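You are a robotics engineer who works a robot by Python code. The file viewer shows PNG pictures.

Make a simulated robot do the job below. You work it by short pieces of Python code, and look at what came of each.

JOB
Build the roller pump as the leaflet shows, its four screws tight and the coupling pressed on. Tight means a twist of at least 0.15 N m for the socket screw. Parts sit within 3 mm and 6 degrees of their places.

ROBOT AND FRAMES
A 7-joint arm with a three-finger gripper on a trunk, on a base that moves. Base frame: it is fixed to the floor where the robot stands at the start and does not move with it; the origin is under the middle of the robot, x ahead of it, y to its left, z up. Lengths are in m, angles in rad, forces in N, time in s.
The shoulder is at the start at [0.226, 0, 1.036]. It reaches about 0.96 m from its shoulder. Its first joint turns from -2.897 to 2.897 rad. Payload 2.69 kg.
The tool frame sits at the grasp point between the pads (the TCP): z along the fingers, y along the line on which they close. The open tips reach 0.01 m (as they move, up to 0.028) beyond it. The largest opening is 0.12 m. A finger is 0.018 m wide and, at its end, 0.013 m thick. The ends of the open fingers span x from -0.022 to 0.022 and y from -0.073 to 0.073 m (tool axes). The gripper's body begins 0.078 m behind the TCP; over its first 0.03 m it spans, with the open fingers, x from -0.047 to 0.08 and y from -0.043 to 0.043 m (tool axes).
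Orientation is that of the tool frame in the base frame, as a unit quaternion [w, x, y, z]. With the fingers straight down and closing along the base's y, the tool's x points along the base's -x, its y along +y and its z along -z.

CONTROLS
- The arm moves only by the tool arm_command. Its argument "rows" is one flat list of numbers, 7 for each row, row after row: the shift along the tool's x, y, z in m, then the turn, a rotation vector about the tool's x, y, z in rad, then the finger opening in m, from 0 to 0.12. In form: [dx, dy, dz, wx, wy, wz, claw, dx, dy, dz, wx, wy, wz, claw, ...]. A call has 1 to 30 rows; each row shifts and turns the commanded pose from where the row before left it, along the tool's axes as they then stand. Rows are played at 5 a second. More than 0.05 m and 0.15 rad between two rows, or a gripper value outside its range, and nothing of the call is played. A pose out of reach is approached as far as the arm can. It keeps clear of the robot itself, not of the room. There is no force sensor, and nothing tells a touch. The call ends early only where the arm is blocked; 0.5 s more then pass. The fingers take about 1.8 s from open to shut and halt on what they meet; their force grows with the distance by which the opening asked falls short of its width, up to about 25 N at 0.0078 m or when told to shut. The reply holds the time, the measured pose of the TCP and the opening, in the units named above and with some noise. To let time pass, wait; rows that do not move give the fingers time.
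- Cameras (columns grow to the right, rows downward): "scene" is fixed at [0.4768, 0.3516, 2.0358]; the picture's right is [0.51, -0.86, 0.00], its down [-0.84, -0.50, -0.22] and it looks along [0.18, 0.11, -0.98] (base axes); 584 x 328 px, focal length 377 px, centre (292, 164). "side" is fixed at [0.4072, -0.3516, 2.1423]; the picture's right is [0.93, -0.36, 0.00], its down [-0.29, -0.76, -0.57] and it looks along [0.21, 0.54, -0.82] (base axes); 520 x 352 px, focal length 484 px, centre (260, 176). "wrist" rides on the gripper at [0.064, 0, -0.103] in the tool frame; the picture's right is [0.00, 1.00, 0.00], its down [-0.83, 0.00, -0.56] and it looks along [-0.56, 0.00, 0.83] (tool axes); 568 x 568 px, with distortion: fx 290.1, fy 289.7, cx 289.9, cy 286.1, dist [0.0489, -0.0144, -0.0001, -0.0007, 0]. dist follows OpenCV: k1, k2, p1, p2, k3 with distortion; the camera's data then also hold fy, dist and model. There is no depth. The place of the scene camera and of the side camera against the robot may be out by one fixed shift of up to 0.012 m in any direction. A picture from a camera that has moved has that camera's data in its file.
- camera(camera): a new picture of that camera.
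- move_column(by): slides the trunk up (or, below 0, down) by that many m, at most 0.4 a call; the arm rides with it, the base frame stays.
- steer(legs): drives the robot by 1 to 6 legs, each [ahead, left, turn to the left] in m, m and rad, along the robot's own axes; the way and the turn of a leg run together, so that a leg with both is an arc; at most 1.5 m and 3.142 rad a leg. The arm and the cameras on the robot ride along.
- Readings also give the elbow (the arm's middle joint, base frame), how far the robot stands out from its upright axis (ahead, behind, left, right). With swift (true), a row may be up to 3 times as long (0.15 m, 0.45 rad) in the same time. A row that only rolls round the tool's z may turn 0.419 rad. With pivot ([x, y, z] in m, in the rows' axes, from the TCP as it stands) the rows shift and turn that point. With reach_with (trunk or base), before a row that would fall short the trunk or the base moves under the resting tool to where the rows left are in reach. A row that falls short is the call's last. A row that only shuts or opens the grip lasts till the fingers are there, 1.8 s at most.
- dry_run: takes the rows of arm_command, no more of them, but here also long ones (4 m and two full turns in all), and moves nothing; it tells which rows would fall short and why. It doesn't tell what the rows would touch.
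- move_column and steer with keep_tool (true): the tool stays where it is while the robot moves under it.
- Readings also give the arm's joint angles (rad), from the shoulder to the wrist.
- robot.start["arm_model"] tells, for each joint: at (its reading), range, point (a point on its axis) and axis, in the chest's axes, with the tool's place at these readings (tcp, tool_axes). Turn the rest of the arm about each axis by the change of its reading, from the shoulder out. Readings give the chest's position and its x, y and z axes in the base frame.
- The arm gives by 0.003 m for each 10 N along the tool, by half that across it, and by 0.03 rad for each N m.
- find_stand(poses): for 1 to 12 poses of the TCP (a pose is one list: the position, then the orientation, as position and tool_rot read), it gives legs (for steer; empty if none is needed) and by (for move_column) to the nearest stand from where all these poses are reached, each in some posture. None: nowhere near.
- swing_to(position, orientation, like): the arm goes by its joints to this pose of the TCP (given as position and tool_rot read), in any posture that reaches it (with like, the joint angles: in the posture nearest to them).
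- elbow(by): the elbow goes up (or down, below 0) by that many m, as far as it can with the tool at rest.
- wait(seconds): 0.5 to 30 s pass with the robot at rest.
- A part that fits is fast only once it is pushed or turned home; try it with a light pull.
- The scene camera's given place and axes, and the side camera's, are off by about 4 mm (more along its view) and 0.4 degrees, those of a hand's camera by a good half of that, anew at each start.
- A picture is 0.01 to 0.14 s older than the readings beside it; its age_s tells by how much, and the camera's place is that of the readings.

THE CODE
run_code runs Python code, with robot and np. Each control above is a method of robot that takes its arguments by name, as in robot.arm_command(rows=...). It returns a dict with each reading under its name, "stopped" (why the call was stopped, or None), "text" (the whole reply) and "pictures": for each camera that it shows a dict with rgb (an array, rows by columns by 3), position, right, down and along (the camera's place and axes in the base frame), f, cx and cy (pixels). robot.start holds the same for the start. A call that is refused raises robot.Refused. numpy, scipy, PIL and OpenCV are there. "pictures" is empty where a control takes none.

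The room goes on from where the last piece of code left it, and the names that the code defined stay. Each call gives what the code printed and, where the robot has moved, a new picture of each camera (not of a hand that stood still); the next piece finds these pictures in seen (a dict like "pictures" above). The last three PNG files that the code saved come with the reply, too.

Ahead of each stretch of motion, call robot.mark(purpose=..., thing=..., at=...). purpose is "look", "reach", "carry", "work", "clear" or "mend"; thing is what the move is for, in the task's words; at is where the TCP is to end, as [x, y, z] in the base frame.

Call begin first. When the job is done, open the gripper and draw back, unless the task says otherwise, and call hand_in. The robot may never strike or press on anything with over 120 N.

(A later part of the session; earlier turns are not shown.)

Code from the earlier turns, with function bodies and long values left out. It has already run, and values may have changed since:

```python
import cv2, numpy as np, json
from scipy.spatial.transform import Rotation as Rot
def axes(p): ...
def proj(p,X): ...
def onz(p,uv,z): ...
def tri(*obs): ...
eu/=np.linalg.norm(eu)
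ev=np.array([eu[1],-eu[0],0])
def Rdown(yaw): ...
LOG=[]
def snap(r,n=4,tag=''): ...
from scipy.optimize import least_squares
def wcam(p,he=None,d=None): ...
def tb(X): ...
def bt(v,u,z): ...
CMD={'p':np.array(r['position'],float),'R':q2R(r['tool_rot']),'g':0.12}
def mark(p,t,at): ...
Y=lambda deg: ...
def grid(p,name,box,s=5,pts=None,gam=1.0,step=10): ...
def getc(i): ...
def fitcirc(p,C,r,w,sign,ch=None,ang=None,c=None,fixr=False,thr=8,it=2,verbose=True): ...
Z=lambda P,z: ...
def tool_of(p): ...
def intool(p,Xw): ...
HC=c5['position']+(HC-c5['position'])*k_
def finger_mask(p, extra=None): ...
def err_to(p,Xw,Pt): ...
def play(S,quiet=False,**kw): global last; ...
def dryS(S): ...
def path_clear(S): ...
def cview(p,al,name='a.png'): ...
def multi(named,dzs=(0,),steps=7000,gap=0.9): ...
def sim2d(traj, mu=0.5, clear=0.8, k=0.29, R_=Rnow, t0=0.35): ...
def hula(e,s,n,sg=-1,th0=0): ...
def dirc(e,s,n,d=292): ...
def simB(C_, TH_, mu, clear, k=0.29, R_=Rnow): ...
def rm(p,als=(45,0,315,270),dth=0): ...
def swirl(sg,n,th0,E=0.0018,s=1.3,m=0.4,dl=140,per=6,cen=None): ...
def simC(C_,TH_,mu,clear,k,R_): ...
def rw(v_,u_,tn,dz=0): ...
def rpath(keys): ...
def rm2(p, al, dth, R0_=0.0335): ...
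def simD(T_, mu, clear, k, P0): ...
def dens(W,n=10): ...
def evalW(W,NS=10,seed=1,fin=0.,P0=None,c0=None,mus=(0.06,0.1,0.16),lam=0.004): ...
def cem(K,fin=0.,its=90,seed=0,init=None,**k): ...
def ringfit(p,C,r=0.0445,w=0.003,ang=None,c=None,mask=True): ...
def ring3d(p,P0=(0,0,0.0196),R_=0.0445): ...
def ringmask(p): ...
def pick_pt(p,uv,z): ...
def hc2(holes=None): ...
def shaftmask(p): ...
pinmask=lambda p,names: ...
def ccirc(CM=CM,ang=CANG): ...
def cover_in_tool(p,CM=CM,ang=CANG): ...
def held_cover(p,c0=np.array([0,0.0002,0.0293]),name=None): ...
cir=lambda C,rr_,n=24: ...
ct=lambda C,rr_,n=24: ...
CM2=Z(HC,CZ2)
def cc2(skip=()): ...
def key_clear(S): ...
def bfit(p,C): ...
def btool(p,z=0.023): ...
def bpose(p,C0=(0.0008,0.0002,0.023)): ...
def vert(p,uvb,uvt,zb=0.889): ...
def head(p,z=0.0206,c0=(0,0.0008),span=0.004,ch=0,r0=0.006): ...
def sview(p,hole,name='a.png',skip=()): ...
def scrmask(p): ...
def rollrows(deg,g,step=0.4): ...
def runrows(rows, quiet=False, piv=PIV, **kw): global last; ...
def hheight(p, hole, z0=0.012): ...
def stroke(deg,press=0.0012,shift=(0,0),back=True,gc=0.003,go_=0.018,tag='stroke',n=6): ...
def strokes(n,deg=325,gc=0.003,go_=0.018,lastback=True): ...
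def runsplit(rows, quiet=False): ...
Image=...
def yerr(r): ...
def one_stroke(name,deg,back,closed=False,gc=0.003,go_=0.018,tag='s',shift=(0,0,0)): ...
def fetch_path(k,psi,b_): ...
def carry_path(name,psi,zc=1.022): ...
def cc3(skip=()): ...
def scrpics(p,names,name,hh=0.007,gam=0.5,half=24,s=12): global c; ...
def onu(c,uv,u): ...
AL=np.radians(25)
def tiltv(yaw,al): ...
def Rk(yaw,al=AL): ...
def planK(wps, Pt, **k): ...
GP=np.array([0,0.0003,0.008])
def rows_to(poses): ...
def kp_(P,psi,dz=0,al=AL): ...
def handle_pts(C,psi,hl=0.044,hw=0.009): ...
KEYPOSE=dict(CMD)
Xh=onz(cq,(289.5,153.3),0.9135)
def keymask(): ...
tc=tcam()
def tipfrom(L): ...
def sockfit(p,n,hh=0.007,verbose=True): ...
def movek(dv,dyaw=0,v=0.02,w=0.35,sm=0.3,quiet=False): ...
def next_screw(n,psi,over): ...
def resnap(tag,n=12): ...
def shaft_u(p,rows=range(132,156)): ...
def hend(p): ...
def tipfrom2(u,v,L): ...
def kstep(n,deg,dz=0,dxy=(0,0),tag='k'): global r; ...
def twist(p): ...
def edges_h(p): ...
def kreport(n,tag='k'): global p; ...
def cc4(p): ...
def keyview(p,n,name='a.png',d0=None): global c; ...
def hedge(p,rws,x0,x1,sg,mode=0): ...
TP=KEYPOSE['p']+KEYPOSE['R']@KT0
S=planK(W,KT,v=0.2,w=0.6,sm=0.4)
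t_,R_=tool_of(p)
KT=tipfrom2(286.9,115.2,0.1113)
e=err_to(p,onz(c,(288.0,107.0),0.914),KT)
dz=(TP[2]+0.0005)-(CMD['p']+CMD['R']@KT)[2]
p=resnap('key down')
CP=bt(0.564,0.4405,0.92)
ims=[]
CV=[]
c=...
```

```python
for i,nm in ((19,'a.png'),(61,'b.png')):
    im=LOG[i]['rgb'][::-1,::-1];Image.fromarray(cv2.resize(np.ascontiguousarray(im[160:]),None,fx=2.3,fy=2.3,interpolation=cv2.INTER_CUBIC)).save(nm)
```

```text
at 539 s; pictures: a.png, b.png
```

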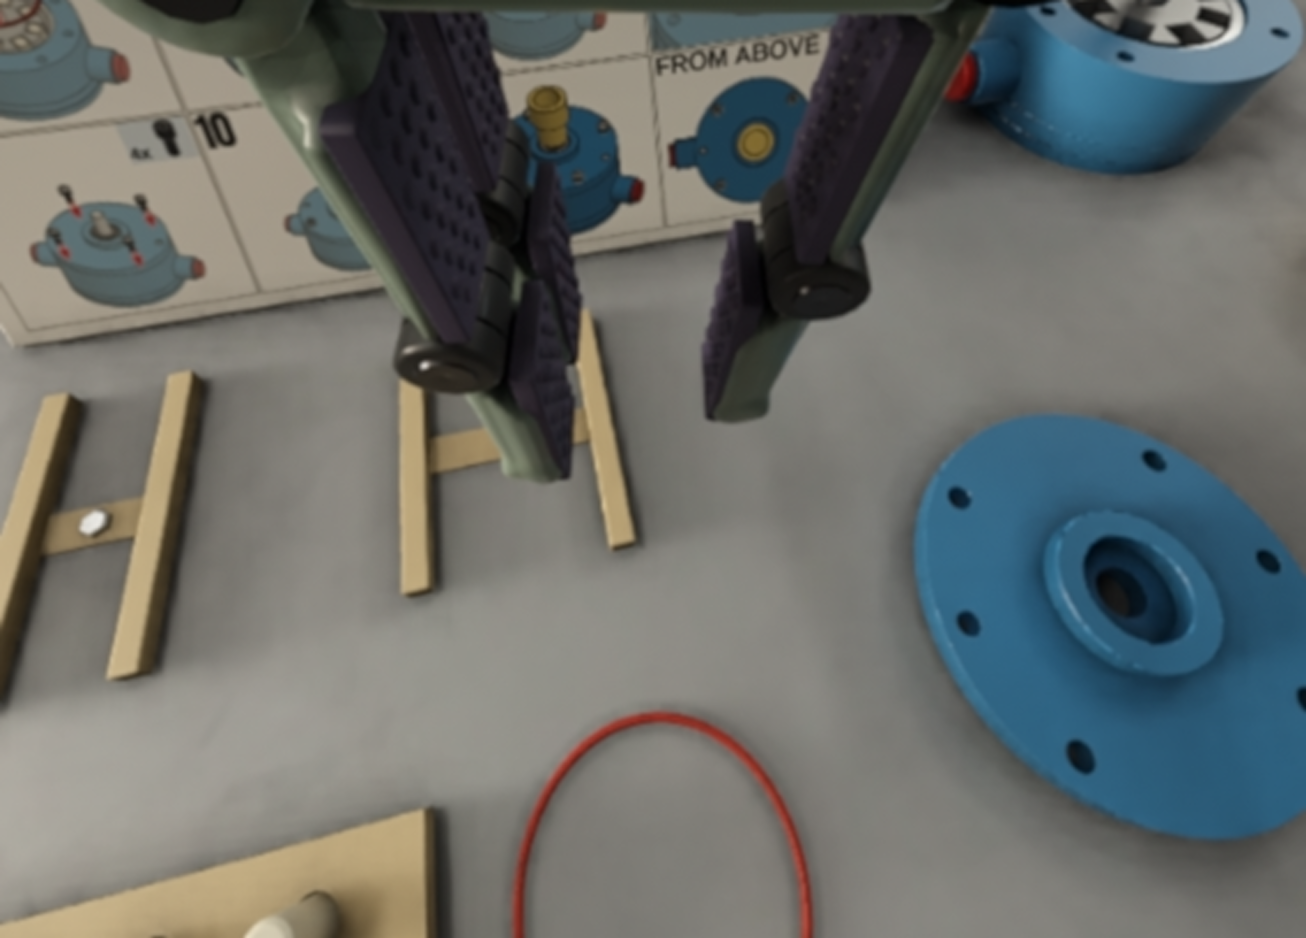

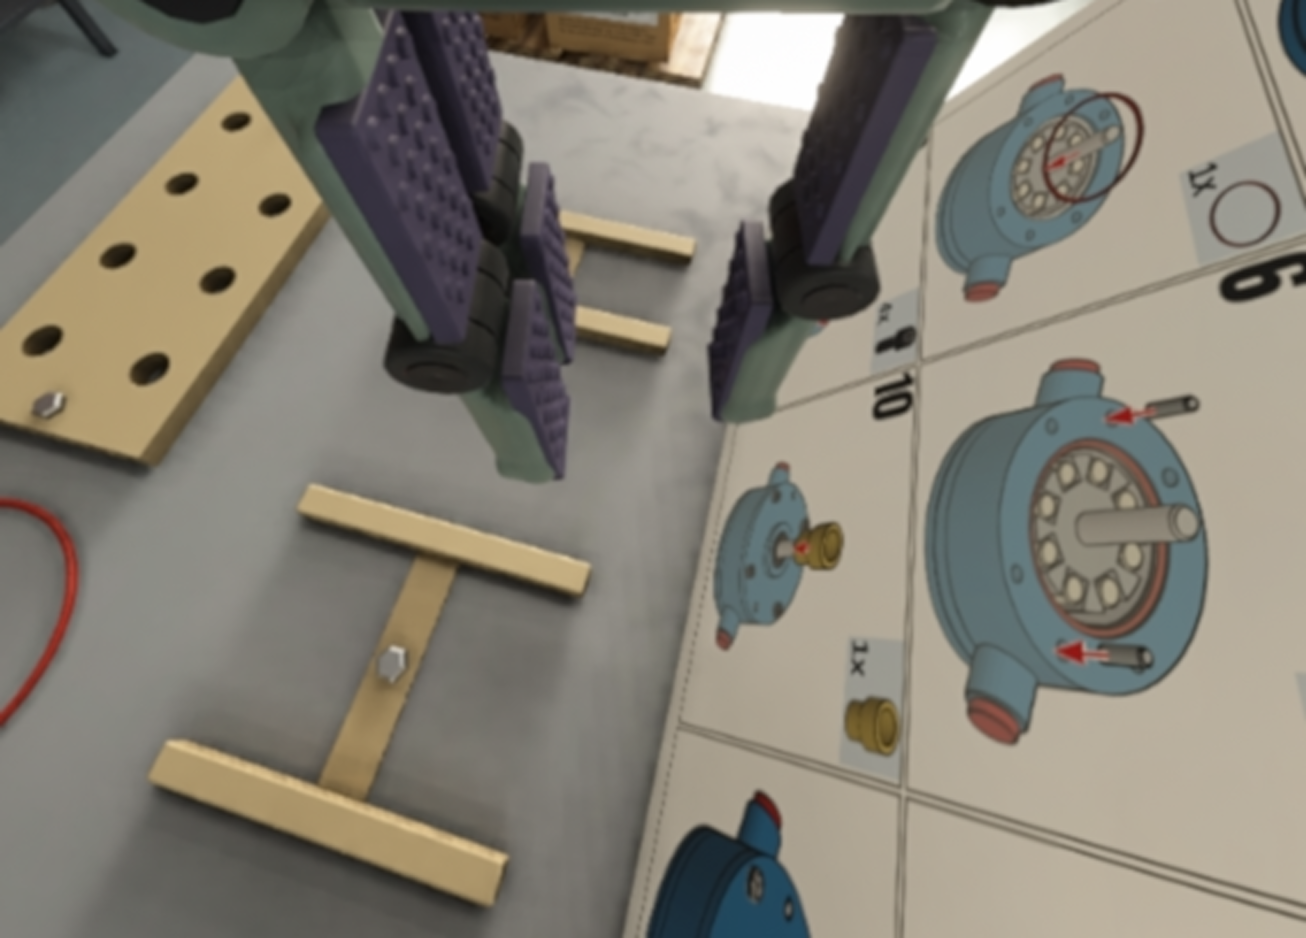

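```python
L0=bt(0.344,0.525,0.882);up=(bt(0.493,0.525,1.14)-L0);up/=np.linalg.norm(up)
def leaf(q,u0,u1,s0,s1,res=0.0002,c=None):
    c=wcam(q) if c is None else c;U_,S_=np.meshgrid(np.arange(u1,u0,-res),np.arange(s1,s0,-res));Xs=L0+U_[...,None]*eu+S_[...,None]*up
    uv=proj(c,Xs.reshape(-1,3)).reshape(*U_.shape,2).astype(np.float32);return cv2.remap(q['rgb'],uv[...,0],uv[...,1],cv2.INTER_CUBIC)
best=[]
for i,q in enumerate(LOG):
    c=wcam(q);P_=L0+0.16*eu+0.05*up;X=(P_-c['position'])@axes(c)
    if X[2]>0.05 and abs(X[0]/X[2])<1.2 and abs(X[1]/X[2])<1.2:
        uv=proj(c,P_)
        if 20<uv[0]<550 and 20<uv[1]<385 and finger_mask(q)[int(uv[1]),int(uv[0])]==0:
            a1=np.linalg.norm(np.cross(np.r_[proj(c,P_+0.01*eu)-uv,0],np.r_[proj(c,P_+0.01*up)-uv,0]));best.append((round(a1),i,q['tag']))
best.sort(reverse=True);print(best[:10])
Image.fromarray(np.hstack([leaf(LOG[i],0.115,0.205,0.0,0.105) for _,i,_ in best[:3]])).save('a.png')
ims=[]
for i in (180,199,200,197):
    q=LOG[i];c=wcam(q);uv=proj(c,bt(0.564,0.4405,0.91));x0,y0=int(uv[0])-50,int(uv[1])-50;x0=min(x0,468)
    ims.append(cv2.resize(q['rgb'][y0:y0+100,x0:x0+100],None,fx=6,fy=6,interpolation=cv2.INTER_CUBIC));print(i,x0,y0)
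Image.fromarray(np.vstack([np.hstack(ims[:2]),np.hstack(ims[2:])])).save('b.png')
```

```text
[]
Traceback (most recent call last):
  File "code241", line 14, in <module>
    Image.fromarray(np.hstack([leaf(LOG[i],0.115,0.205,0.0,0.105) for _,i,_ in best[:3]])).save('a.png')
                    ~~~~~~~~~^^^^^^^^^^^^^^^^^^^^^^^^^^^^^^^^^^^^^^^^^^^^^^^^^^^^^^^^^^^^
ValueError: need at least one array to concatenate
at 539 s; pictures: none, as the robot has not moved
```

```python
Image.fromarray(leaf(LOG[19],0.0,0.42,-0.01,0.13,0.00032)).save('a.png')
ims=[]
for i in (180,199,200,197):
    q=LOG[i];c=wcam(q);uv=proj(c,bt(0.564,0.4405,0.91));x0,y0=int(uv[0])-50,int(uv[1])-50;x0=min(x0,468)
    ims.append(cv2.resize(q['rgb'][y0:y0+100,x0:x0+100],None,fx=6,fy=6,interpolation=cv2.INTER_CUBIC));print(i,x0,y0)
Image.fromarray(np.vstack([np.hstack(ims[:2]),np.hstack(ims[2:])])).save('b.png')
```

```text
180 268 297
199 400 122
200 462 58
197 433 132
at 539 s; pictures: a.png, b.png
```

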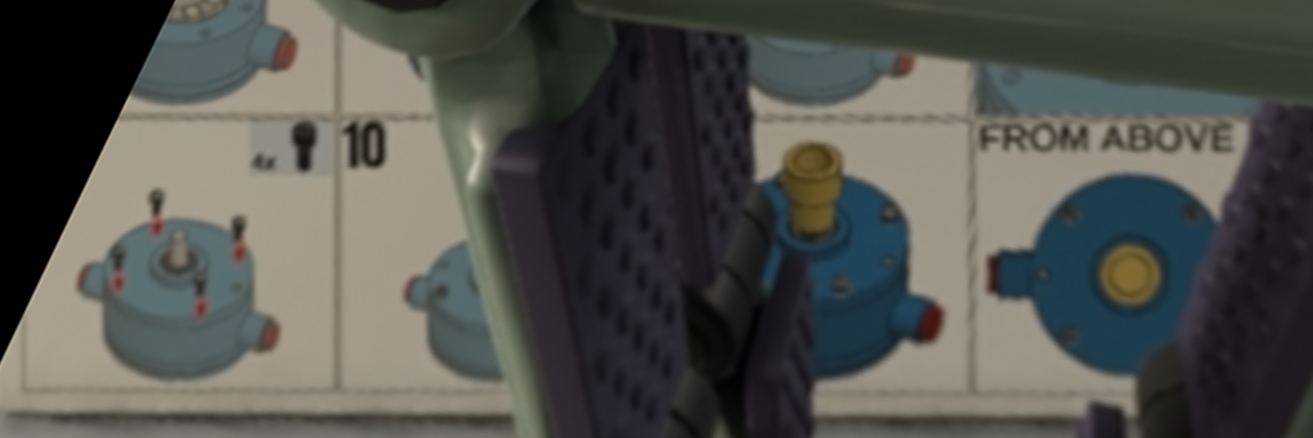

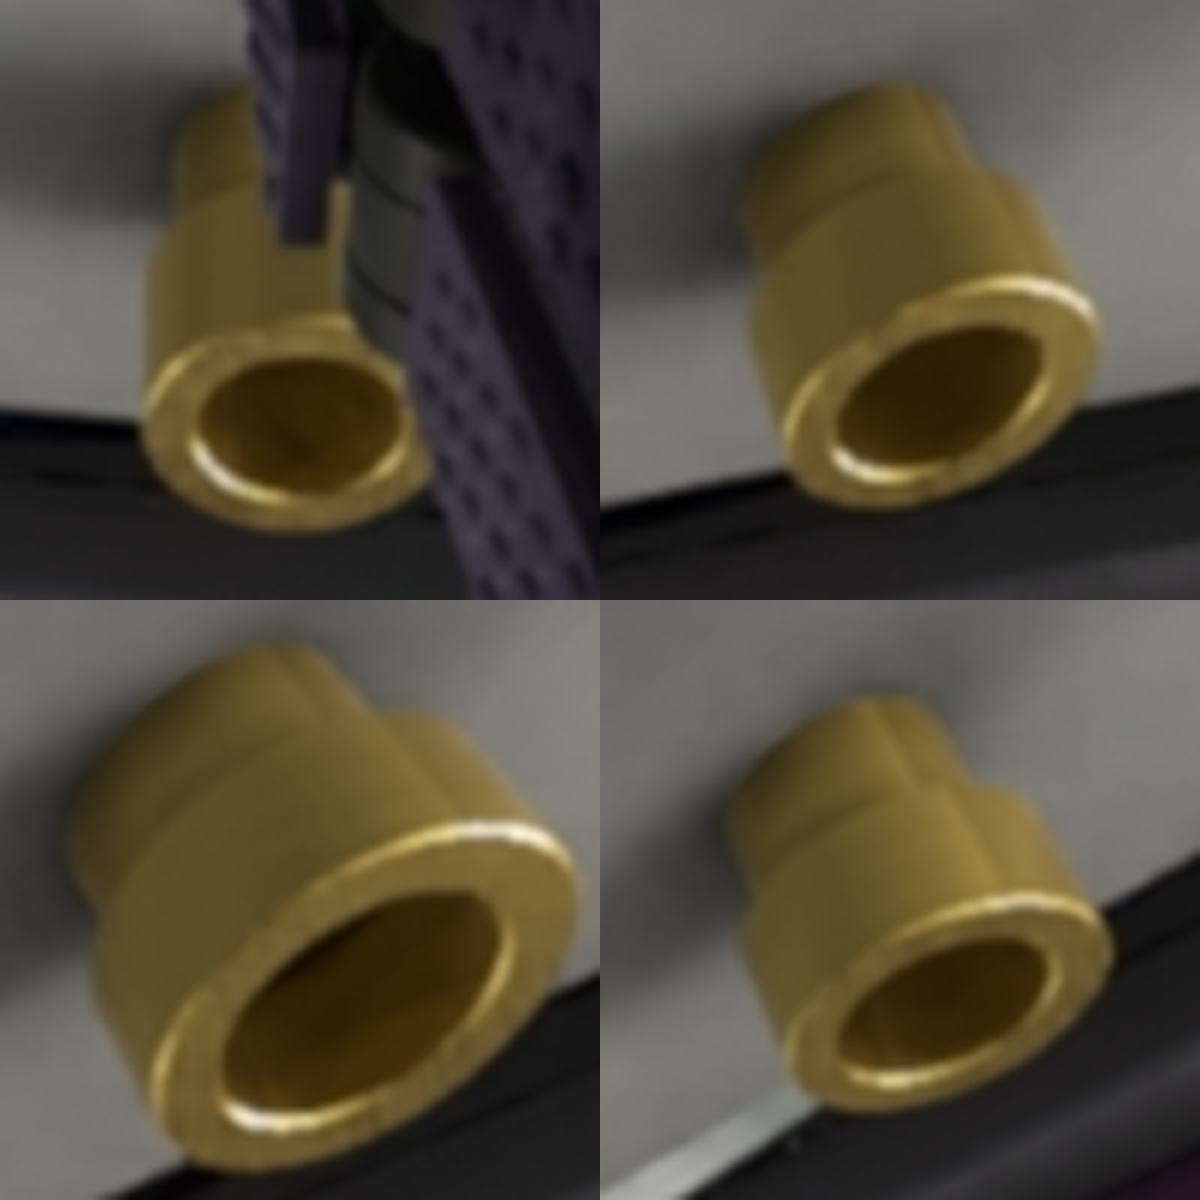

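```python
from scipy.spatial import ConvexHull
from scipy.ndimage import map_coordinates
def ymask(q):
    im=q['rgb'].astype(float);return (im[...,0]+im[...,1])/2-im[...,2]
CE={}
for i in (186,187,193,196,197,198,199,200):
    q=LOG[i];c=wcam(q);uv=proj(c,bt(0.564,0.4405,0.91));f=ymask(q);s=4
    F=cv2.resize(f,None,fx=s,fy=s,interpolation=cv2.INTER_CUBIC);m=(F>24).astype(np.uint8);m=cv2.morphologyEx(m,cv2.MORPH_CLOSE,np.ones((9,9),np.uint8))
    cs,_=cv2.findContours(m,cv2.RETR_EXTERNAL,cv2.CHAIN_APPROX_NONE)
    cs=[k for k in cs if cv2.pointPolygonTest(k,(float(uv[0]*s),float(uv[1]*s)),False)>0]
    if cs: CE[i]=((cs[0][::6,0]+0.5)/s-0.5)
an=np.linspace(0,6.283,60,endpoint=False);D_=np.c_[np.cos(an),np.sin(an),0*an]
def sd_hull(P_,Q_):
    h=ConvexHull(P_);return (Q_@h.equations[:,:2].T+h.equations[:,2]).max(1)
def res(x):
    o=[]
    for i,E in CE.items():
        c=wcam(LOG[i]);C_=np.r_[x[0],x[1],0]
        lo=proj(c,np.vstack([C_+x[2]*D_+[0,0,0.8798],C_+x[2]*D_+[0,0,x[4]]]));hi=proj(c,np.vstack([C_+x[3]*D_+[0,0,x[4]],C_+x[3]*D_+[0,0,x[5]]]))
        o.append(np.minimum(sd_hull(lo,E),sd_hull(hi,E)))
    return np.concatenate(o)
s_=least_squares(res,np.r_[bt(0.564,0.4405,0)[:2],0.0155,0.02,0.905,0.931],loss='cauchy',f_scale=0.5,x_scale=1e-3);x=s_.x
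CPL=np.r_[x[:2],x[5]];print(list(CE),tb(CPL),np.round(x[2:],4),np.median(np.abs(res(x))))
for ps in (0,-20,-60):
  for dz in (0,-0.01):
    R_=Rdown(Y(ps));print(ps,dz,robot.dry_run(rows=rows_to([(CMD['p']+[0,0,0.06],CMD['R']),(Z(HC,1.06),R_),(CPL+[0,0,0.04],R_),(CPL+[0,0,dz],R_),(CPL+[0,0,0.03],R_),(Z(HC+0.3*(CPL-HC),1.06),R_)]))['text'][:260])
```

```text
[186, 187, 193, 196, 197, 198, 199, 200] [0.5627 0.4391 0.9339] [0.0158 0.021  0.9076 0.9339] 0.3665341017394894
0 0 every row is in reach
0 -0.01 every row is in reach
-20 0 every row is in reach
-20 -0.01 every row is in reach
-60 0 every row is in reach
-60 -0.01 every row is in reach
at 539 s; pictures: scene, wrist, side
```

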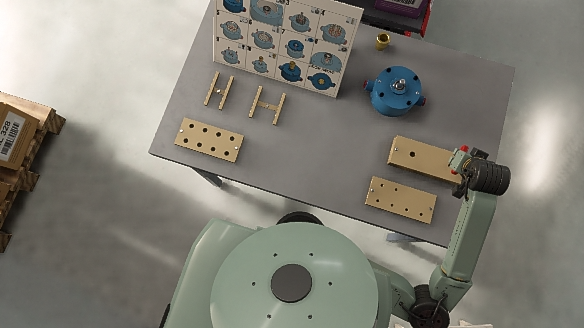

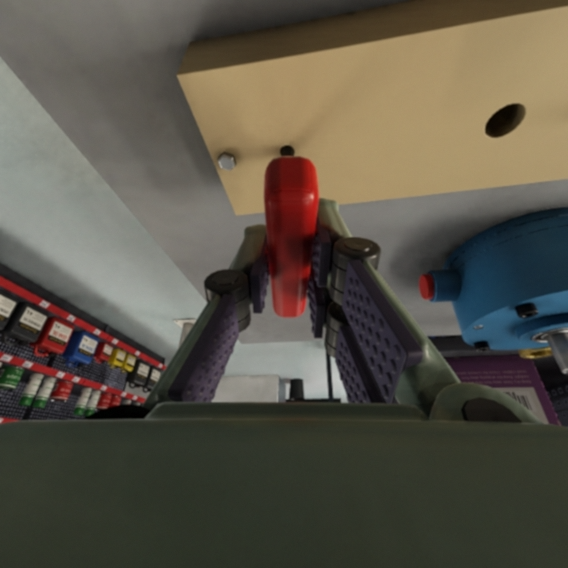

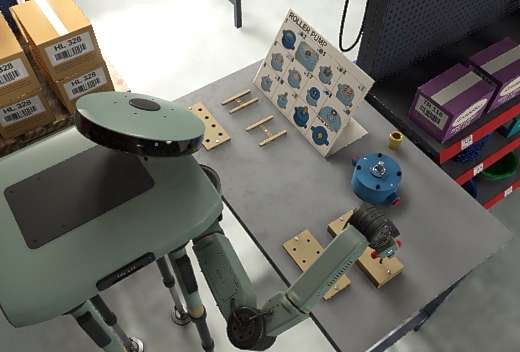

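```python
for nm,obs in {'box lower right-front corner':[(getc(197),(484,359)),(getc(196),(0,0))]}.items(): pass
for i,nm in ((199,'a.png'),(196,'b.png'),(187,'c.png')): grid(LOG[i],nm,(330,150,568,410),4,gam=0.7,step=20)
```

```text
at 539 s; pictures: a.png, b.png, c.png
```

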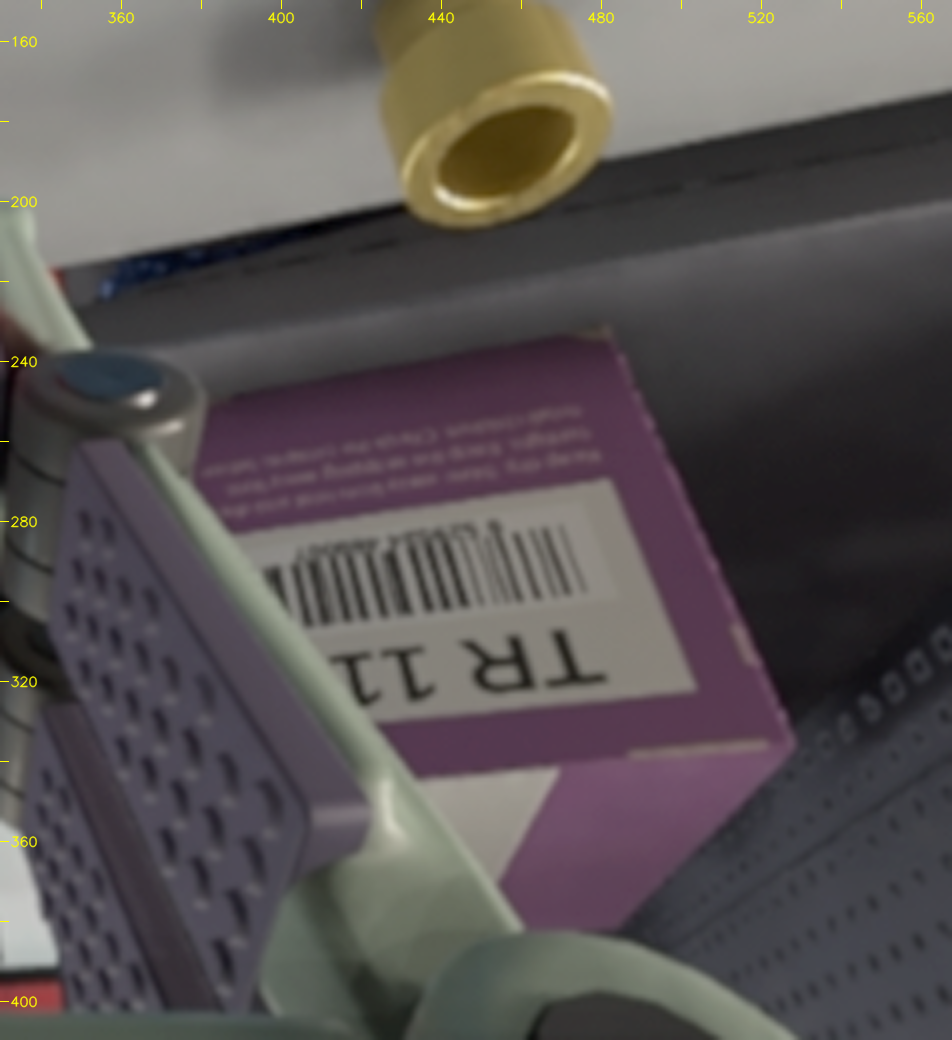

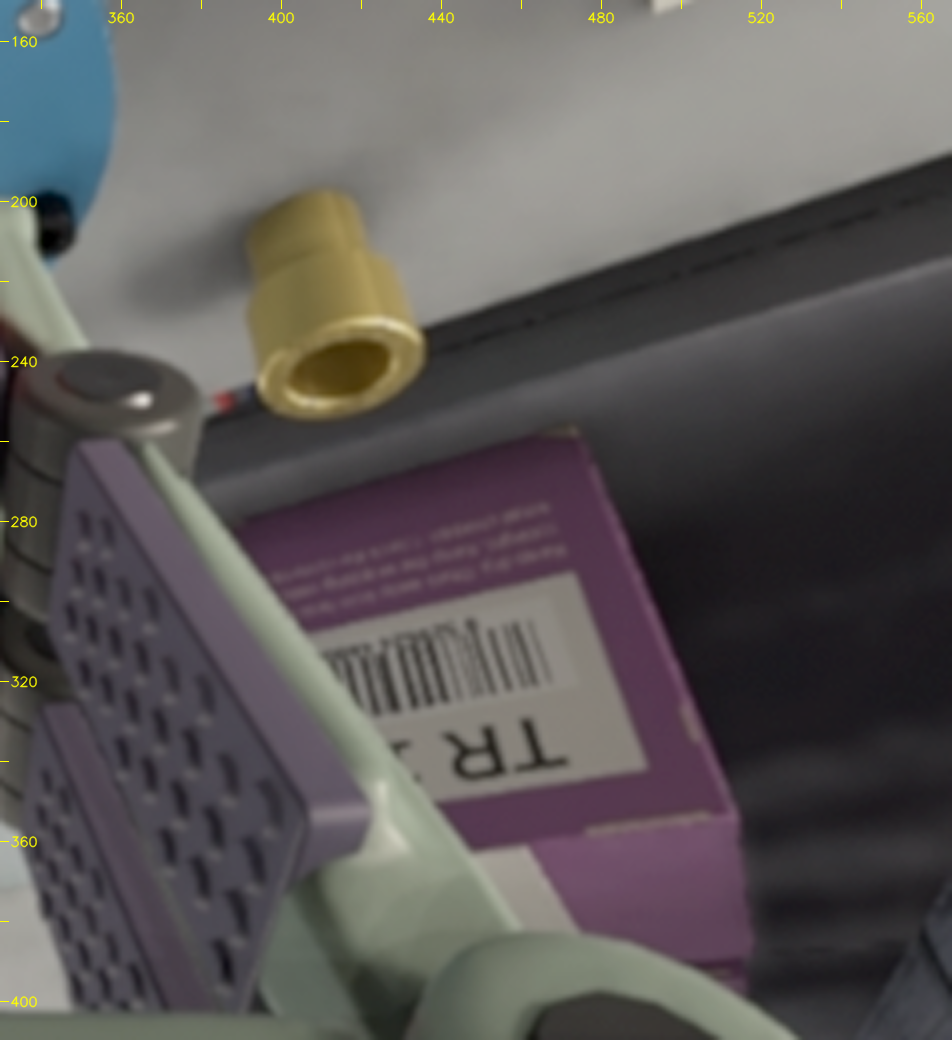

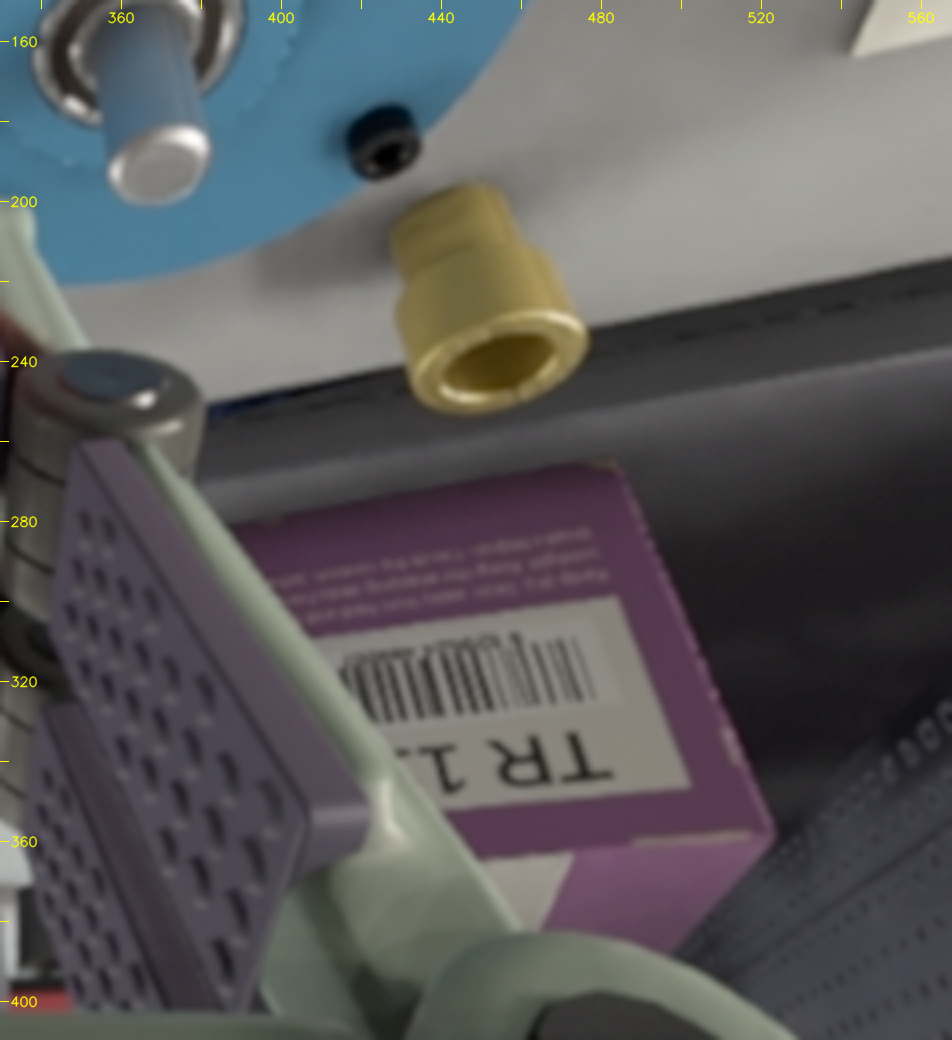

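```python
X,e=tri((getc(199),(528.5,335.5)),(getc(196),(514.5,353.5)),(getc(187),(523.5,358)));print('box top corner',tb(X),np.round(e,4))
psiC=-10;pg=Z(CPL-np.array([-0.0018,-0.0018,0]),0.9325)
p0=CMD['p']+CMD['R']@GP;pgG=pg+Rdown(Y(psiC))@GP;d=Z(pgG-p0,0)
W=[(p0+[0,0,0.001],None,0.034,None,AL),(p0+[0,0,0.05],Y(-10),0.04,0.12,AL),(Z(p0+0.2*d,1.05),Y(-12),0.05,None,np.radians(18)),(Z(p0+0.7*d,1.045),Y(psiC),0.06,None,np.radians(3)),(Z(pgG,0.985),None,None,None,0),(Z(pgG,0.965),None,None,0.08,0)]
S=planK(W,GP,v=0.22,w=0.7);print(len(S),path_clear(S));print(np.round([key_clear([s]) for s in S],3));dryS(S);print(np.round(np.c_[tb(S[:,:3]),S[:,4]],3))
```

```text
box top corner [0.6814 0.499  1.0358] [0.0008 0.0008 0.0016]
18 0.02434136197368556
[0.004 0.007 0.012 0.015 0.015 0.023 0.042 0.079 0.12  0.161 0.203 0.24  0.271 0.302 0.33  0.346 0.349 0.349]
18 every row is in reach
[[0.226 0.141 1.    0.016]
 [0.226 0.141 1.002 0.023]
 [0.226 0.141 1.011 0.032]
 [0.227 0.142 1.028 0.037]
 [0.239 0.152 1.045 0.041]
 [0.263 0.173 1.054 0.045]
 [0.296 0.202 1.056 0.049]
 [0.328 0.231 1.057 0.052]
 [0.361 0.26  1.056 0.054]
 [0.394 0.289 1.055 0.056]
 [0.427 0.318 1.054 0.058]
 [0.459 0.347 1.048 0.059]
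 [0.49  0.374 1.037 0.06 ]
 [0.52  0.401 1.019 0.06 ]
 [0.546 0.424 1.002 0.06 ]
 [0.561 0.437 0.986 0.06 ]
 [0.565 0.44  0.976 0.06 ]
 [0.565 0.44  0.973 0.06 ]]
at 539 s; pictures: scene, wrist, side
```

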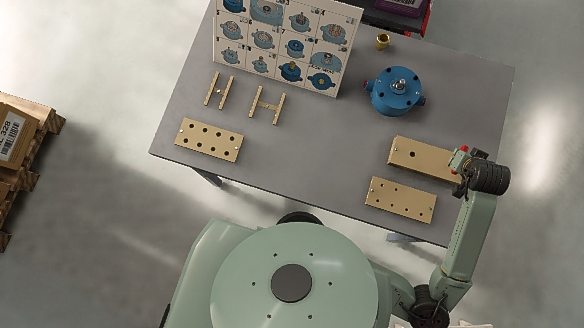

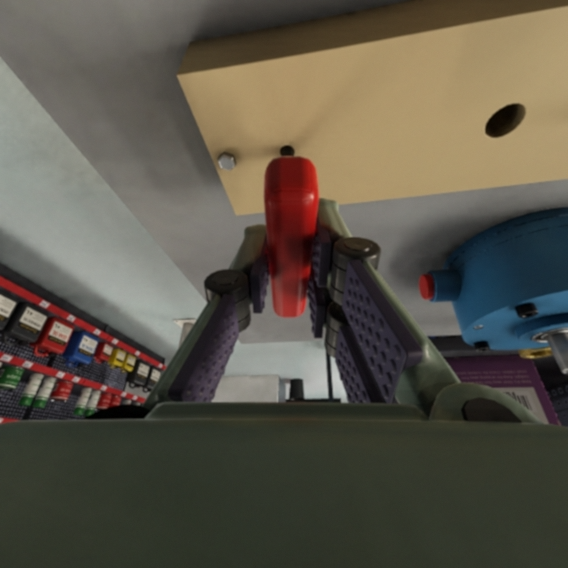

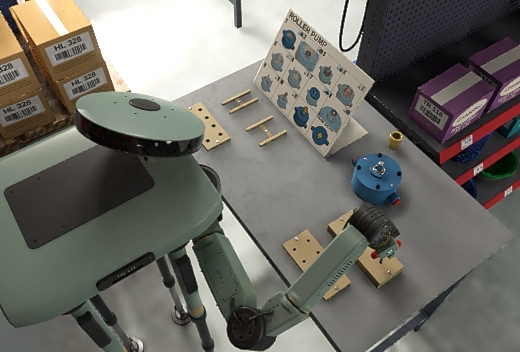

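```python
mark('clear','hex key',CMD['p']+[0,0,0.045])
r=play(np.array([np.r_[CMD['p'],CMD['yaw'],0.033,CMD['tilt']]]));p=snap(r,4,'key free')
W=[(p0+[0,0,0.052],Y(-10),0.038,0.12,AL),(Z(p0+0.2*d,1.05),Y(-12),0.048,None,np.radians(18)),(Z(p0+0.7*d,1.045),Y(psiC),0.06,None,np.radians(3)),(Z(pgG,0.985),None,None,None,0),(pgG,None,None,0.09,0)]
S=planK(W,GP,v=0.22,w=0.7);print(len(S),path_clear(S));print(np.round(np.c_[tb(S[:,:3]),S[:,4]],3)[[0,1,2,3,4,-7,-6,-5,-4,-3,-2,-1]])
grid(p,'a.png',(220,120,360,340),4,gam=0.7)
```

```text
t 539.7 stop None tb [0.2253 0.1401 0.9999] err mm [-0.9 -0.7 -0.2] rot [ 0.0019 -0.0016 -0.0047] yaw -8.0 grip 0.0332 q [1.836, 1.532, -1.056, 1.92, -1.531, 1.641, -2.909] trunk 0.004
19 0.025218431329983616
[[0.226 0.141 1.005 0.033]
 [0.226 0.141 1.019 0.035]
 [0.231 0.144 1.038 0.037]
 [0.247 0.159 1.051 0.041]
 [0.275 0.184 1.056 0.045]
 [0.527 0.407 1.015 0.06 ]
 [0.55  0.428 0.998 0.06 ]
 [0.563 0.439 0.98  0.06 ]
 [0.565 0.44  0.963 0.06 ]
 [0.565 0.44  0.946 0.06 ]
 [0.565 0.44  0.936 0.06 ]
 [0.565 0.44  0.932 0.06 ]]
at 540 s; pictures: scene, wrist, side, a.png
```

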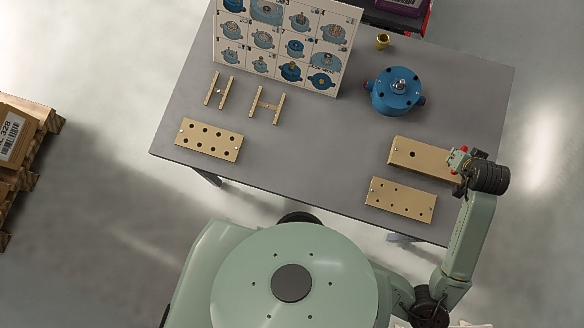

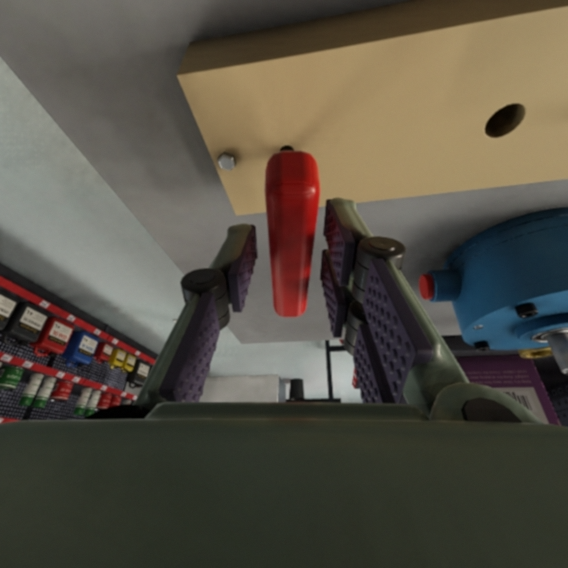

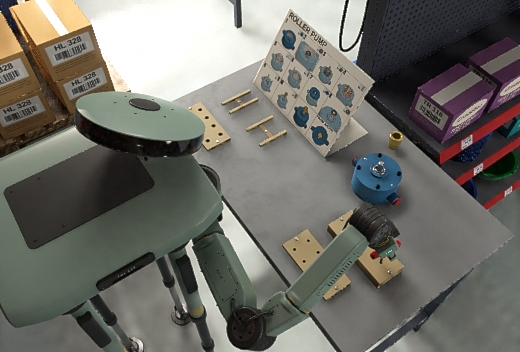

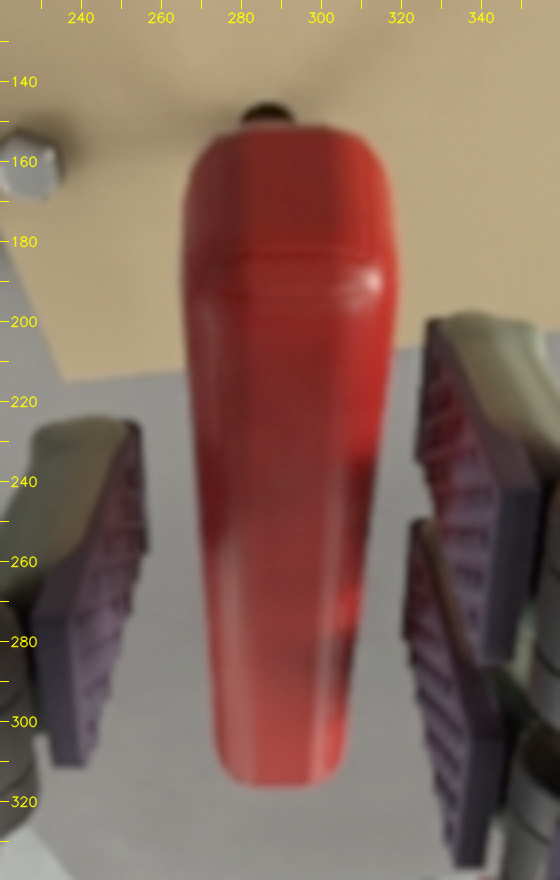

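```python
mark('reach','coupling',pg);r=play(S);p=resnap('cpl pre');c=wcam(p);print(np.round(intool(p,CPL)*1e3,1))
grid(p,'a.png',(200,190,380,370),6,[cir(CPL,0.0205,36),cir(CPL,0.0135,36)],gam=0.8)
```

```text
t 543.8 stop None tb [0.5648 0.4398 0.9315] err mm [ 0.1 -0.6 -1. ] rot [ 0.      0.     -0.0022] yaw -10.0 grip 0.0597 q [0.408, 1.751, -1.504, 0.595, -1.524, 1.758, -2.763] trunk 0.004
moved since reply [ 0.1 -1.5  0.6] [-0.4  0.5  7.8]
[ 2.   0.5 -1.8]
at 544 s; pictures: scene, wrist, side, a.png
```

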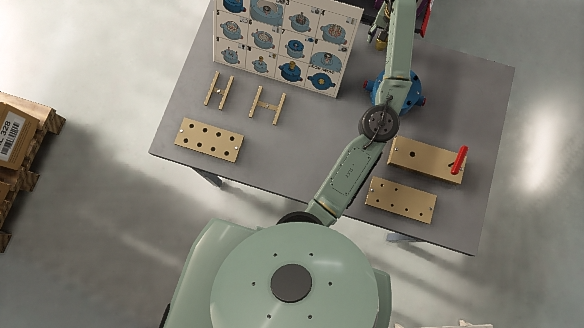

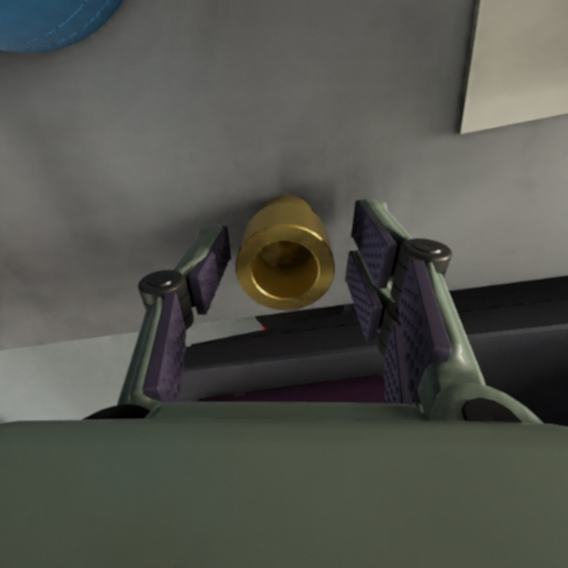

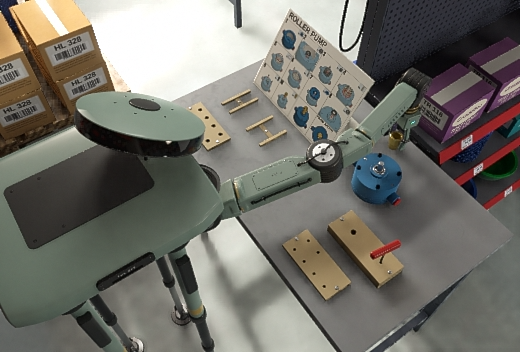

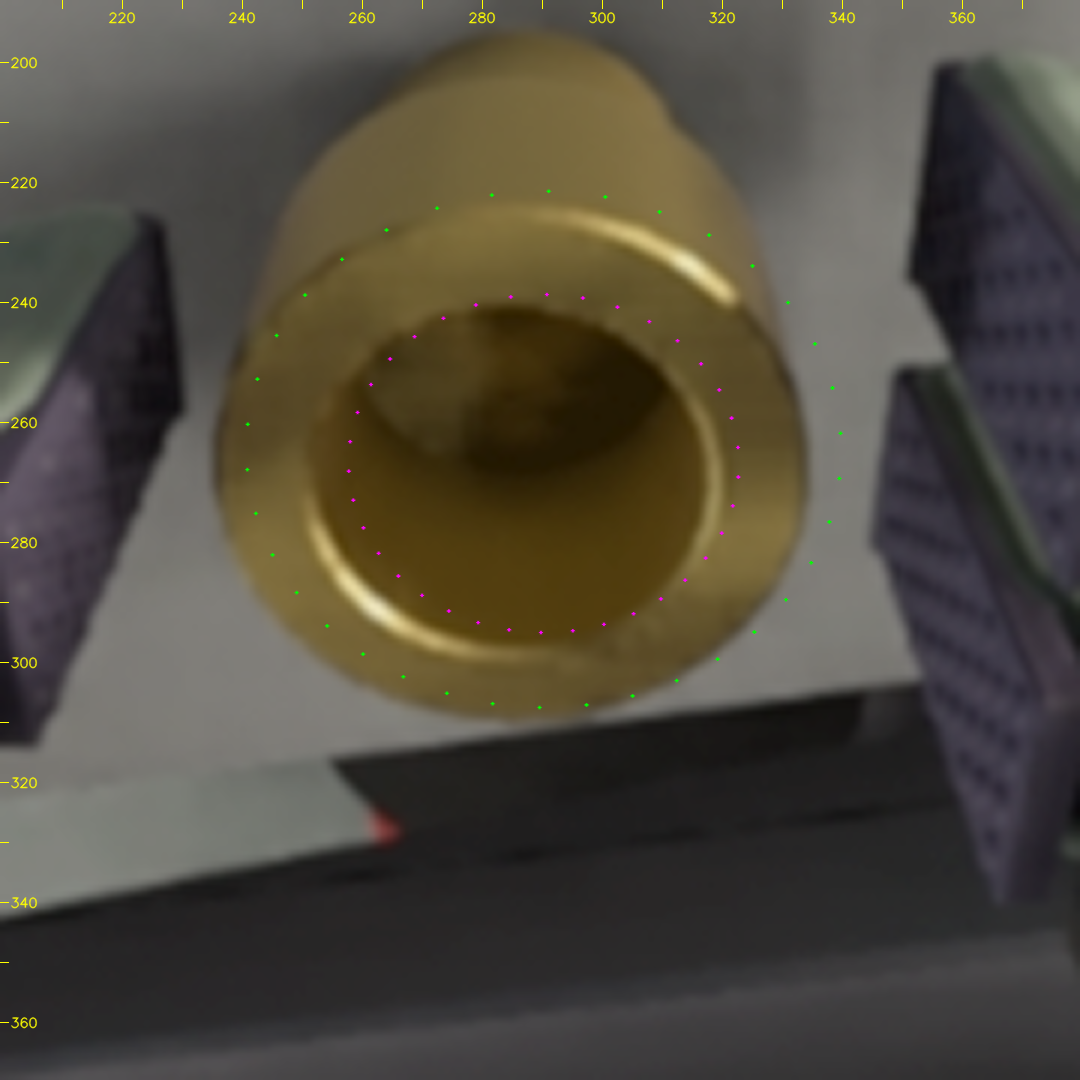

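```python
def cpl_contour(q,thr=None,uv=(288,250)):
    f=ymask(q);s=4;F=cv2.resize(f,None,fx=s,fy=s,interpolation=cv2.INTER_CUBIC);m=(F>(thr or 22)).astype(np.uint8);m=cv2.morphologyEx(m,cv2.MORPH_CLOSE,np.ones((9,9),np.uint8))
    cs,_=cv2.findContours(m,cv2.RETR_EXTERNAL,cv2.CHAIN_APPROX_NONE);k=max(cs,key=cv2.contourArea);return (k[::6,0]+0.5)/s-0.5
def cpl_model(x,R1=0.0157,R2=0.0205,h1=0.0263,H=0.054):
    # x: centre of the top in the tool's axes, lean about x and y
    Rm=Rot.from_rotvec([x[3],x[4],0]).as_matrix();f=lambda r_,z_:np.array(x[:3])+(r_*D_+[0,0,z_])@Rm.T
    return proj(tc,np.vstack([f(R1,h1),f(R1,H-0.0003)])),proj(tc,np.vstack([f(R2,0.0004),f(R2,h1)]))
def cpl_fit(q,x0,R2=0.0205,lean=False,name='a.png',mask=None,thr=None):
    E=cpl_contour(q,thr)
    if mask is not None: E=E[mask(E)]
    def rs(x):
        lo,hi=cpl_model(np.r_[x[:3],x[3:5] if lean else [0,0]],R2=R2);return np.r_[np.minimum(sd_hull(lo,E),sd_hull(hi,E)),x[3:5]/0.02]
    s=least_squares(rs,np.r_[x0,0,0],loss='cauchy',f_scale=0.4,x_scale=1e-3);lo,hi=cpl_model(s.x if lean else np.r_[s.x[:3],0,0],R2=R2)
    print('coupling top in tool',np.round(s.x*1e3,2),'mad',round(float(np.median(np.abs(rs(s.x)))),2),len(E))
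    if name: grid(q,name,(215,170,365,330),6,[E,lo[ConvexHull(lo).vertices],hi[ConvexHull(hi).vertices]],gam=0.8)
    return s.x
for R2 in (0.020,0.0205,0.021): x=cpl_fit(p,[0.001,-0.0017,-0.002],R2)
```

```text
coupling top in tool [ 1.59 -1.7  -3.97  0.    0.  ] mad 0.38 203
coupling top in tool [ 0.26 -1.76 -1.63  0.    0.  ] mad 0.46 203
coupling top in tool [-0.9  -1.89  0.49  0.    0.  ] mad 0.47 203
at 544 s; pictures: a.png
```

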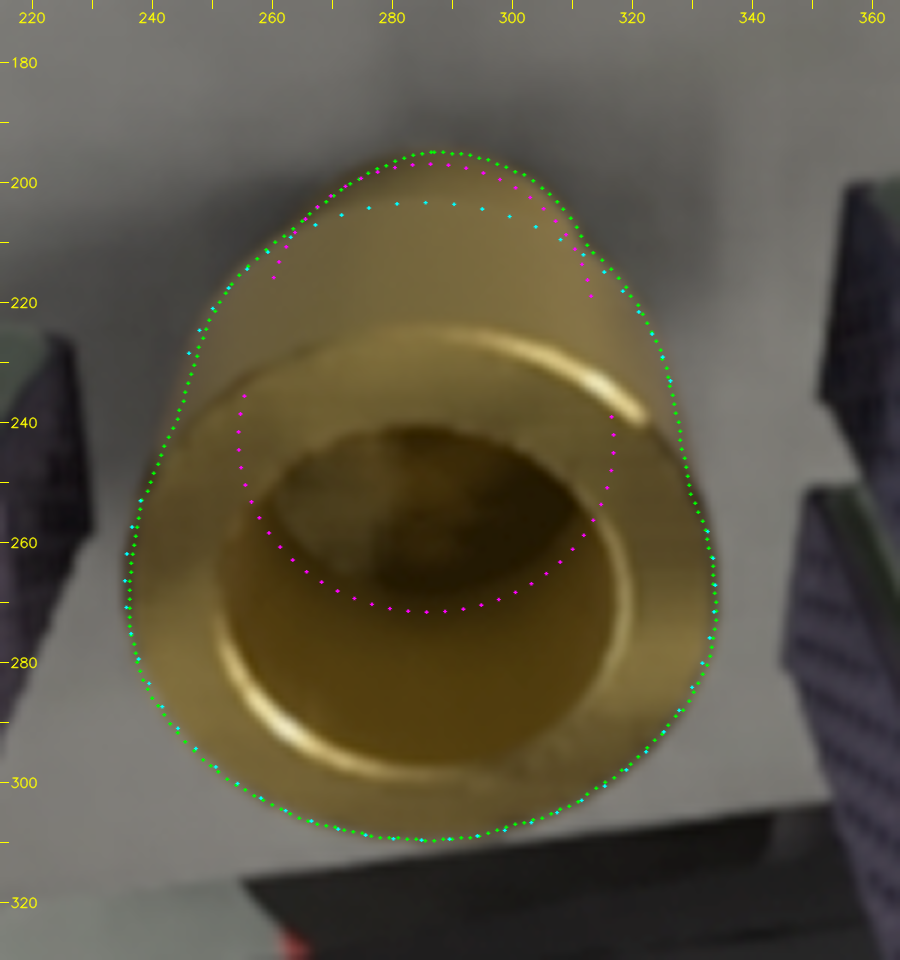

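```python
pg2=CMD['p']+CMD['R']@np.array([0.0001,-0.0021,0])
r=play(np.array([np.r_[pg2,CMD['yaw'],0.052,0,0],np.r_[pg2,CMD['yaw'],0.030,0,0]]));p=resnap('cpl held')
x=cpl_fit(p,[0.0,0.0003,-0.001],0.0206,mask=lambda E:(E[:,1]<225)|(E[:,1]>285))
```

```text
t 544.7 stop None tb [0.5652 0.4372 0.9318] err mm [ 1.1 -0.9 -0.7] rot [ 0.      0.     -0.0022] yaw -10.0 grip 0.0414 q [0.412, 1.751, -1.503, 0.599, -1.524, 1.758, -2.765] trunk 0.004
moved since reply [-0.6 -0.3  1.1] [1.4 0.3 8. ]
coupling top in tool [ 0.53  0.02 -1.49  0.    0.  ] mad 0.25 121
at 545 s; pictures: scene, wrist, side, a.png
```

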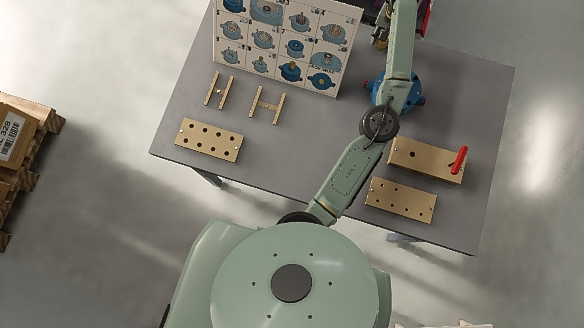

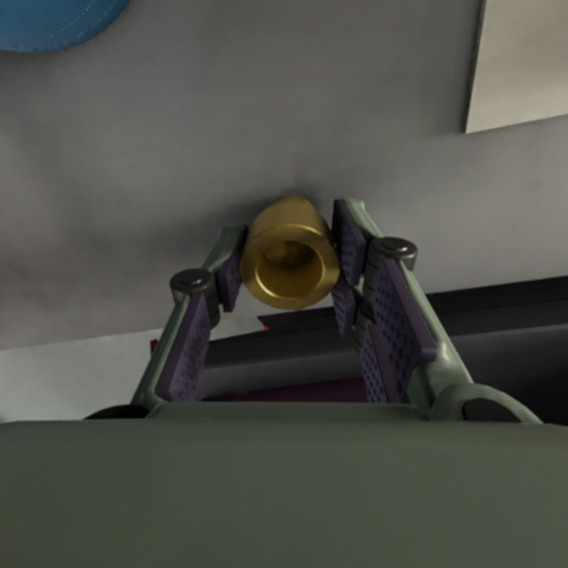

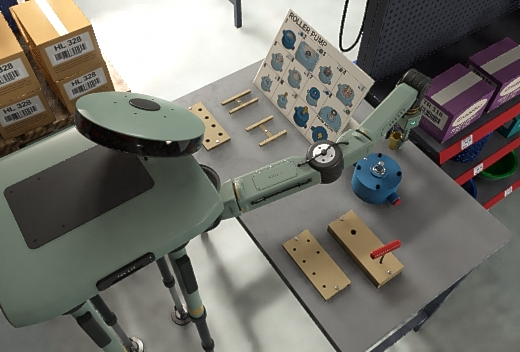

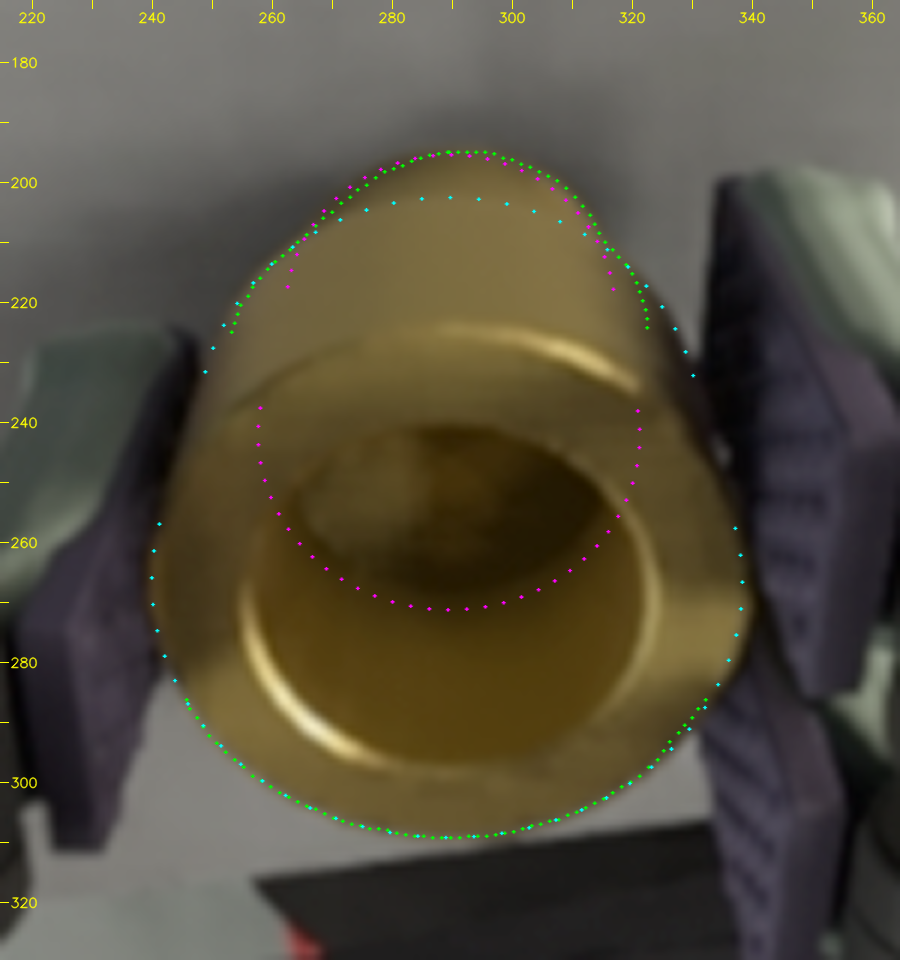

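```python
obs=[]
for i,q in enumerate(LOG):
    if q['tag'] in ('s1 half free','s2 over','s2 a back','s2 2 back','s2 free','s3 4 back','s4 over','s4 a back','s4 3 back'):
        c=wcam(q);cp=c['position'];az=np.degrees(np.arctan2((cp-HC)@eu,(cp-HC)@ev))
        try:
            C_,rr,E=fitcirc(q,Z(HC,0.9968),0.0075,0.002,0,ch=(-1,0,1),ang=az+np.arange(95,266,6.),verbose=False,thr=4)
            C2,r2,E2=fitcirc(q,Z(HC,0.9663),0.0175,0.001,0,ch=None,ang=np.arange(0,360,6.),verbose=False,thr=4)
            print(q['tag'].ljust(13),int(az),np.round((C_-HC)[:2]*1e3,2),round(rr*1e3,2),len(E),'| bearing',np.round((C2-HC)[:2]*1e3,2),round(r2*1e3,2),len(E2));obs.append((c,proj(c,C_)))
        except Exception as ex: print(q['tag'],ex)
X,e=tri(*obs);print(np.round((X-Z(HC,0))*1e3,2),np.round(np.array(e)*1e3,2));print((CM2-HC)*1e3)
q=LOG[180];c=wcam(q);grid(q,'a.png',(120,70,260,200),7,[cir(Z(X,0.9968),0.0075),cir(Z(HC,0.9663),0.0075)],gam=0.8)
```

```text
s1 half free  72 [-0.52 -0.89] 8.14 29 | bearing [-0.19 -0.19] 17.49 49
s2 over       -112 [-0.48  0.49] 7.97 29 | bearing [-0.23  0.33] 17.23 43
s2 a back     -116 [-0.45  0.3 ] 8.0 29 | bearing [-0.22  0.34] 17.2 40
s2 2 back     -114 [-0.48  0.27] 8.05 29 | bearing [-0.22  0.37] 17.21 41
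s2 free       -98 [-0.74  1.61] 7.84 29 | bearing [-0.42  0.78] 17.24 45
s3 4 back     158 [ 0.27 -0.4 ] 8.04 29 | bearing [-0.05 -0.11] 17.47 49
s4 over       120 [-0.57  0.07] 8.73 21 | bearing [-0.18 -0.12] 17.48 42
s4 a back     119 [-0.05 -0.44] 8.16 27 | bearing [-0.15 -0.09] 17.48 37
s4 3 back     120 [-0.2  -0.31] 8.25 28 | bearing [-0.23 -0.06] 17.48 37
[ -0.57  -0.03 998.06] [0.12 0.06 0.25 0.3  0.5  0.27 0.47 0.17 0.09]
[ 0.     0.    12.043]
at 545 s; pictures: a.png
```

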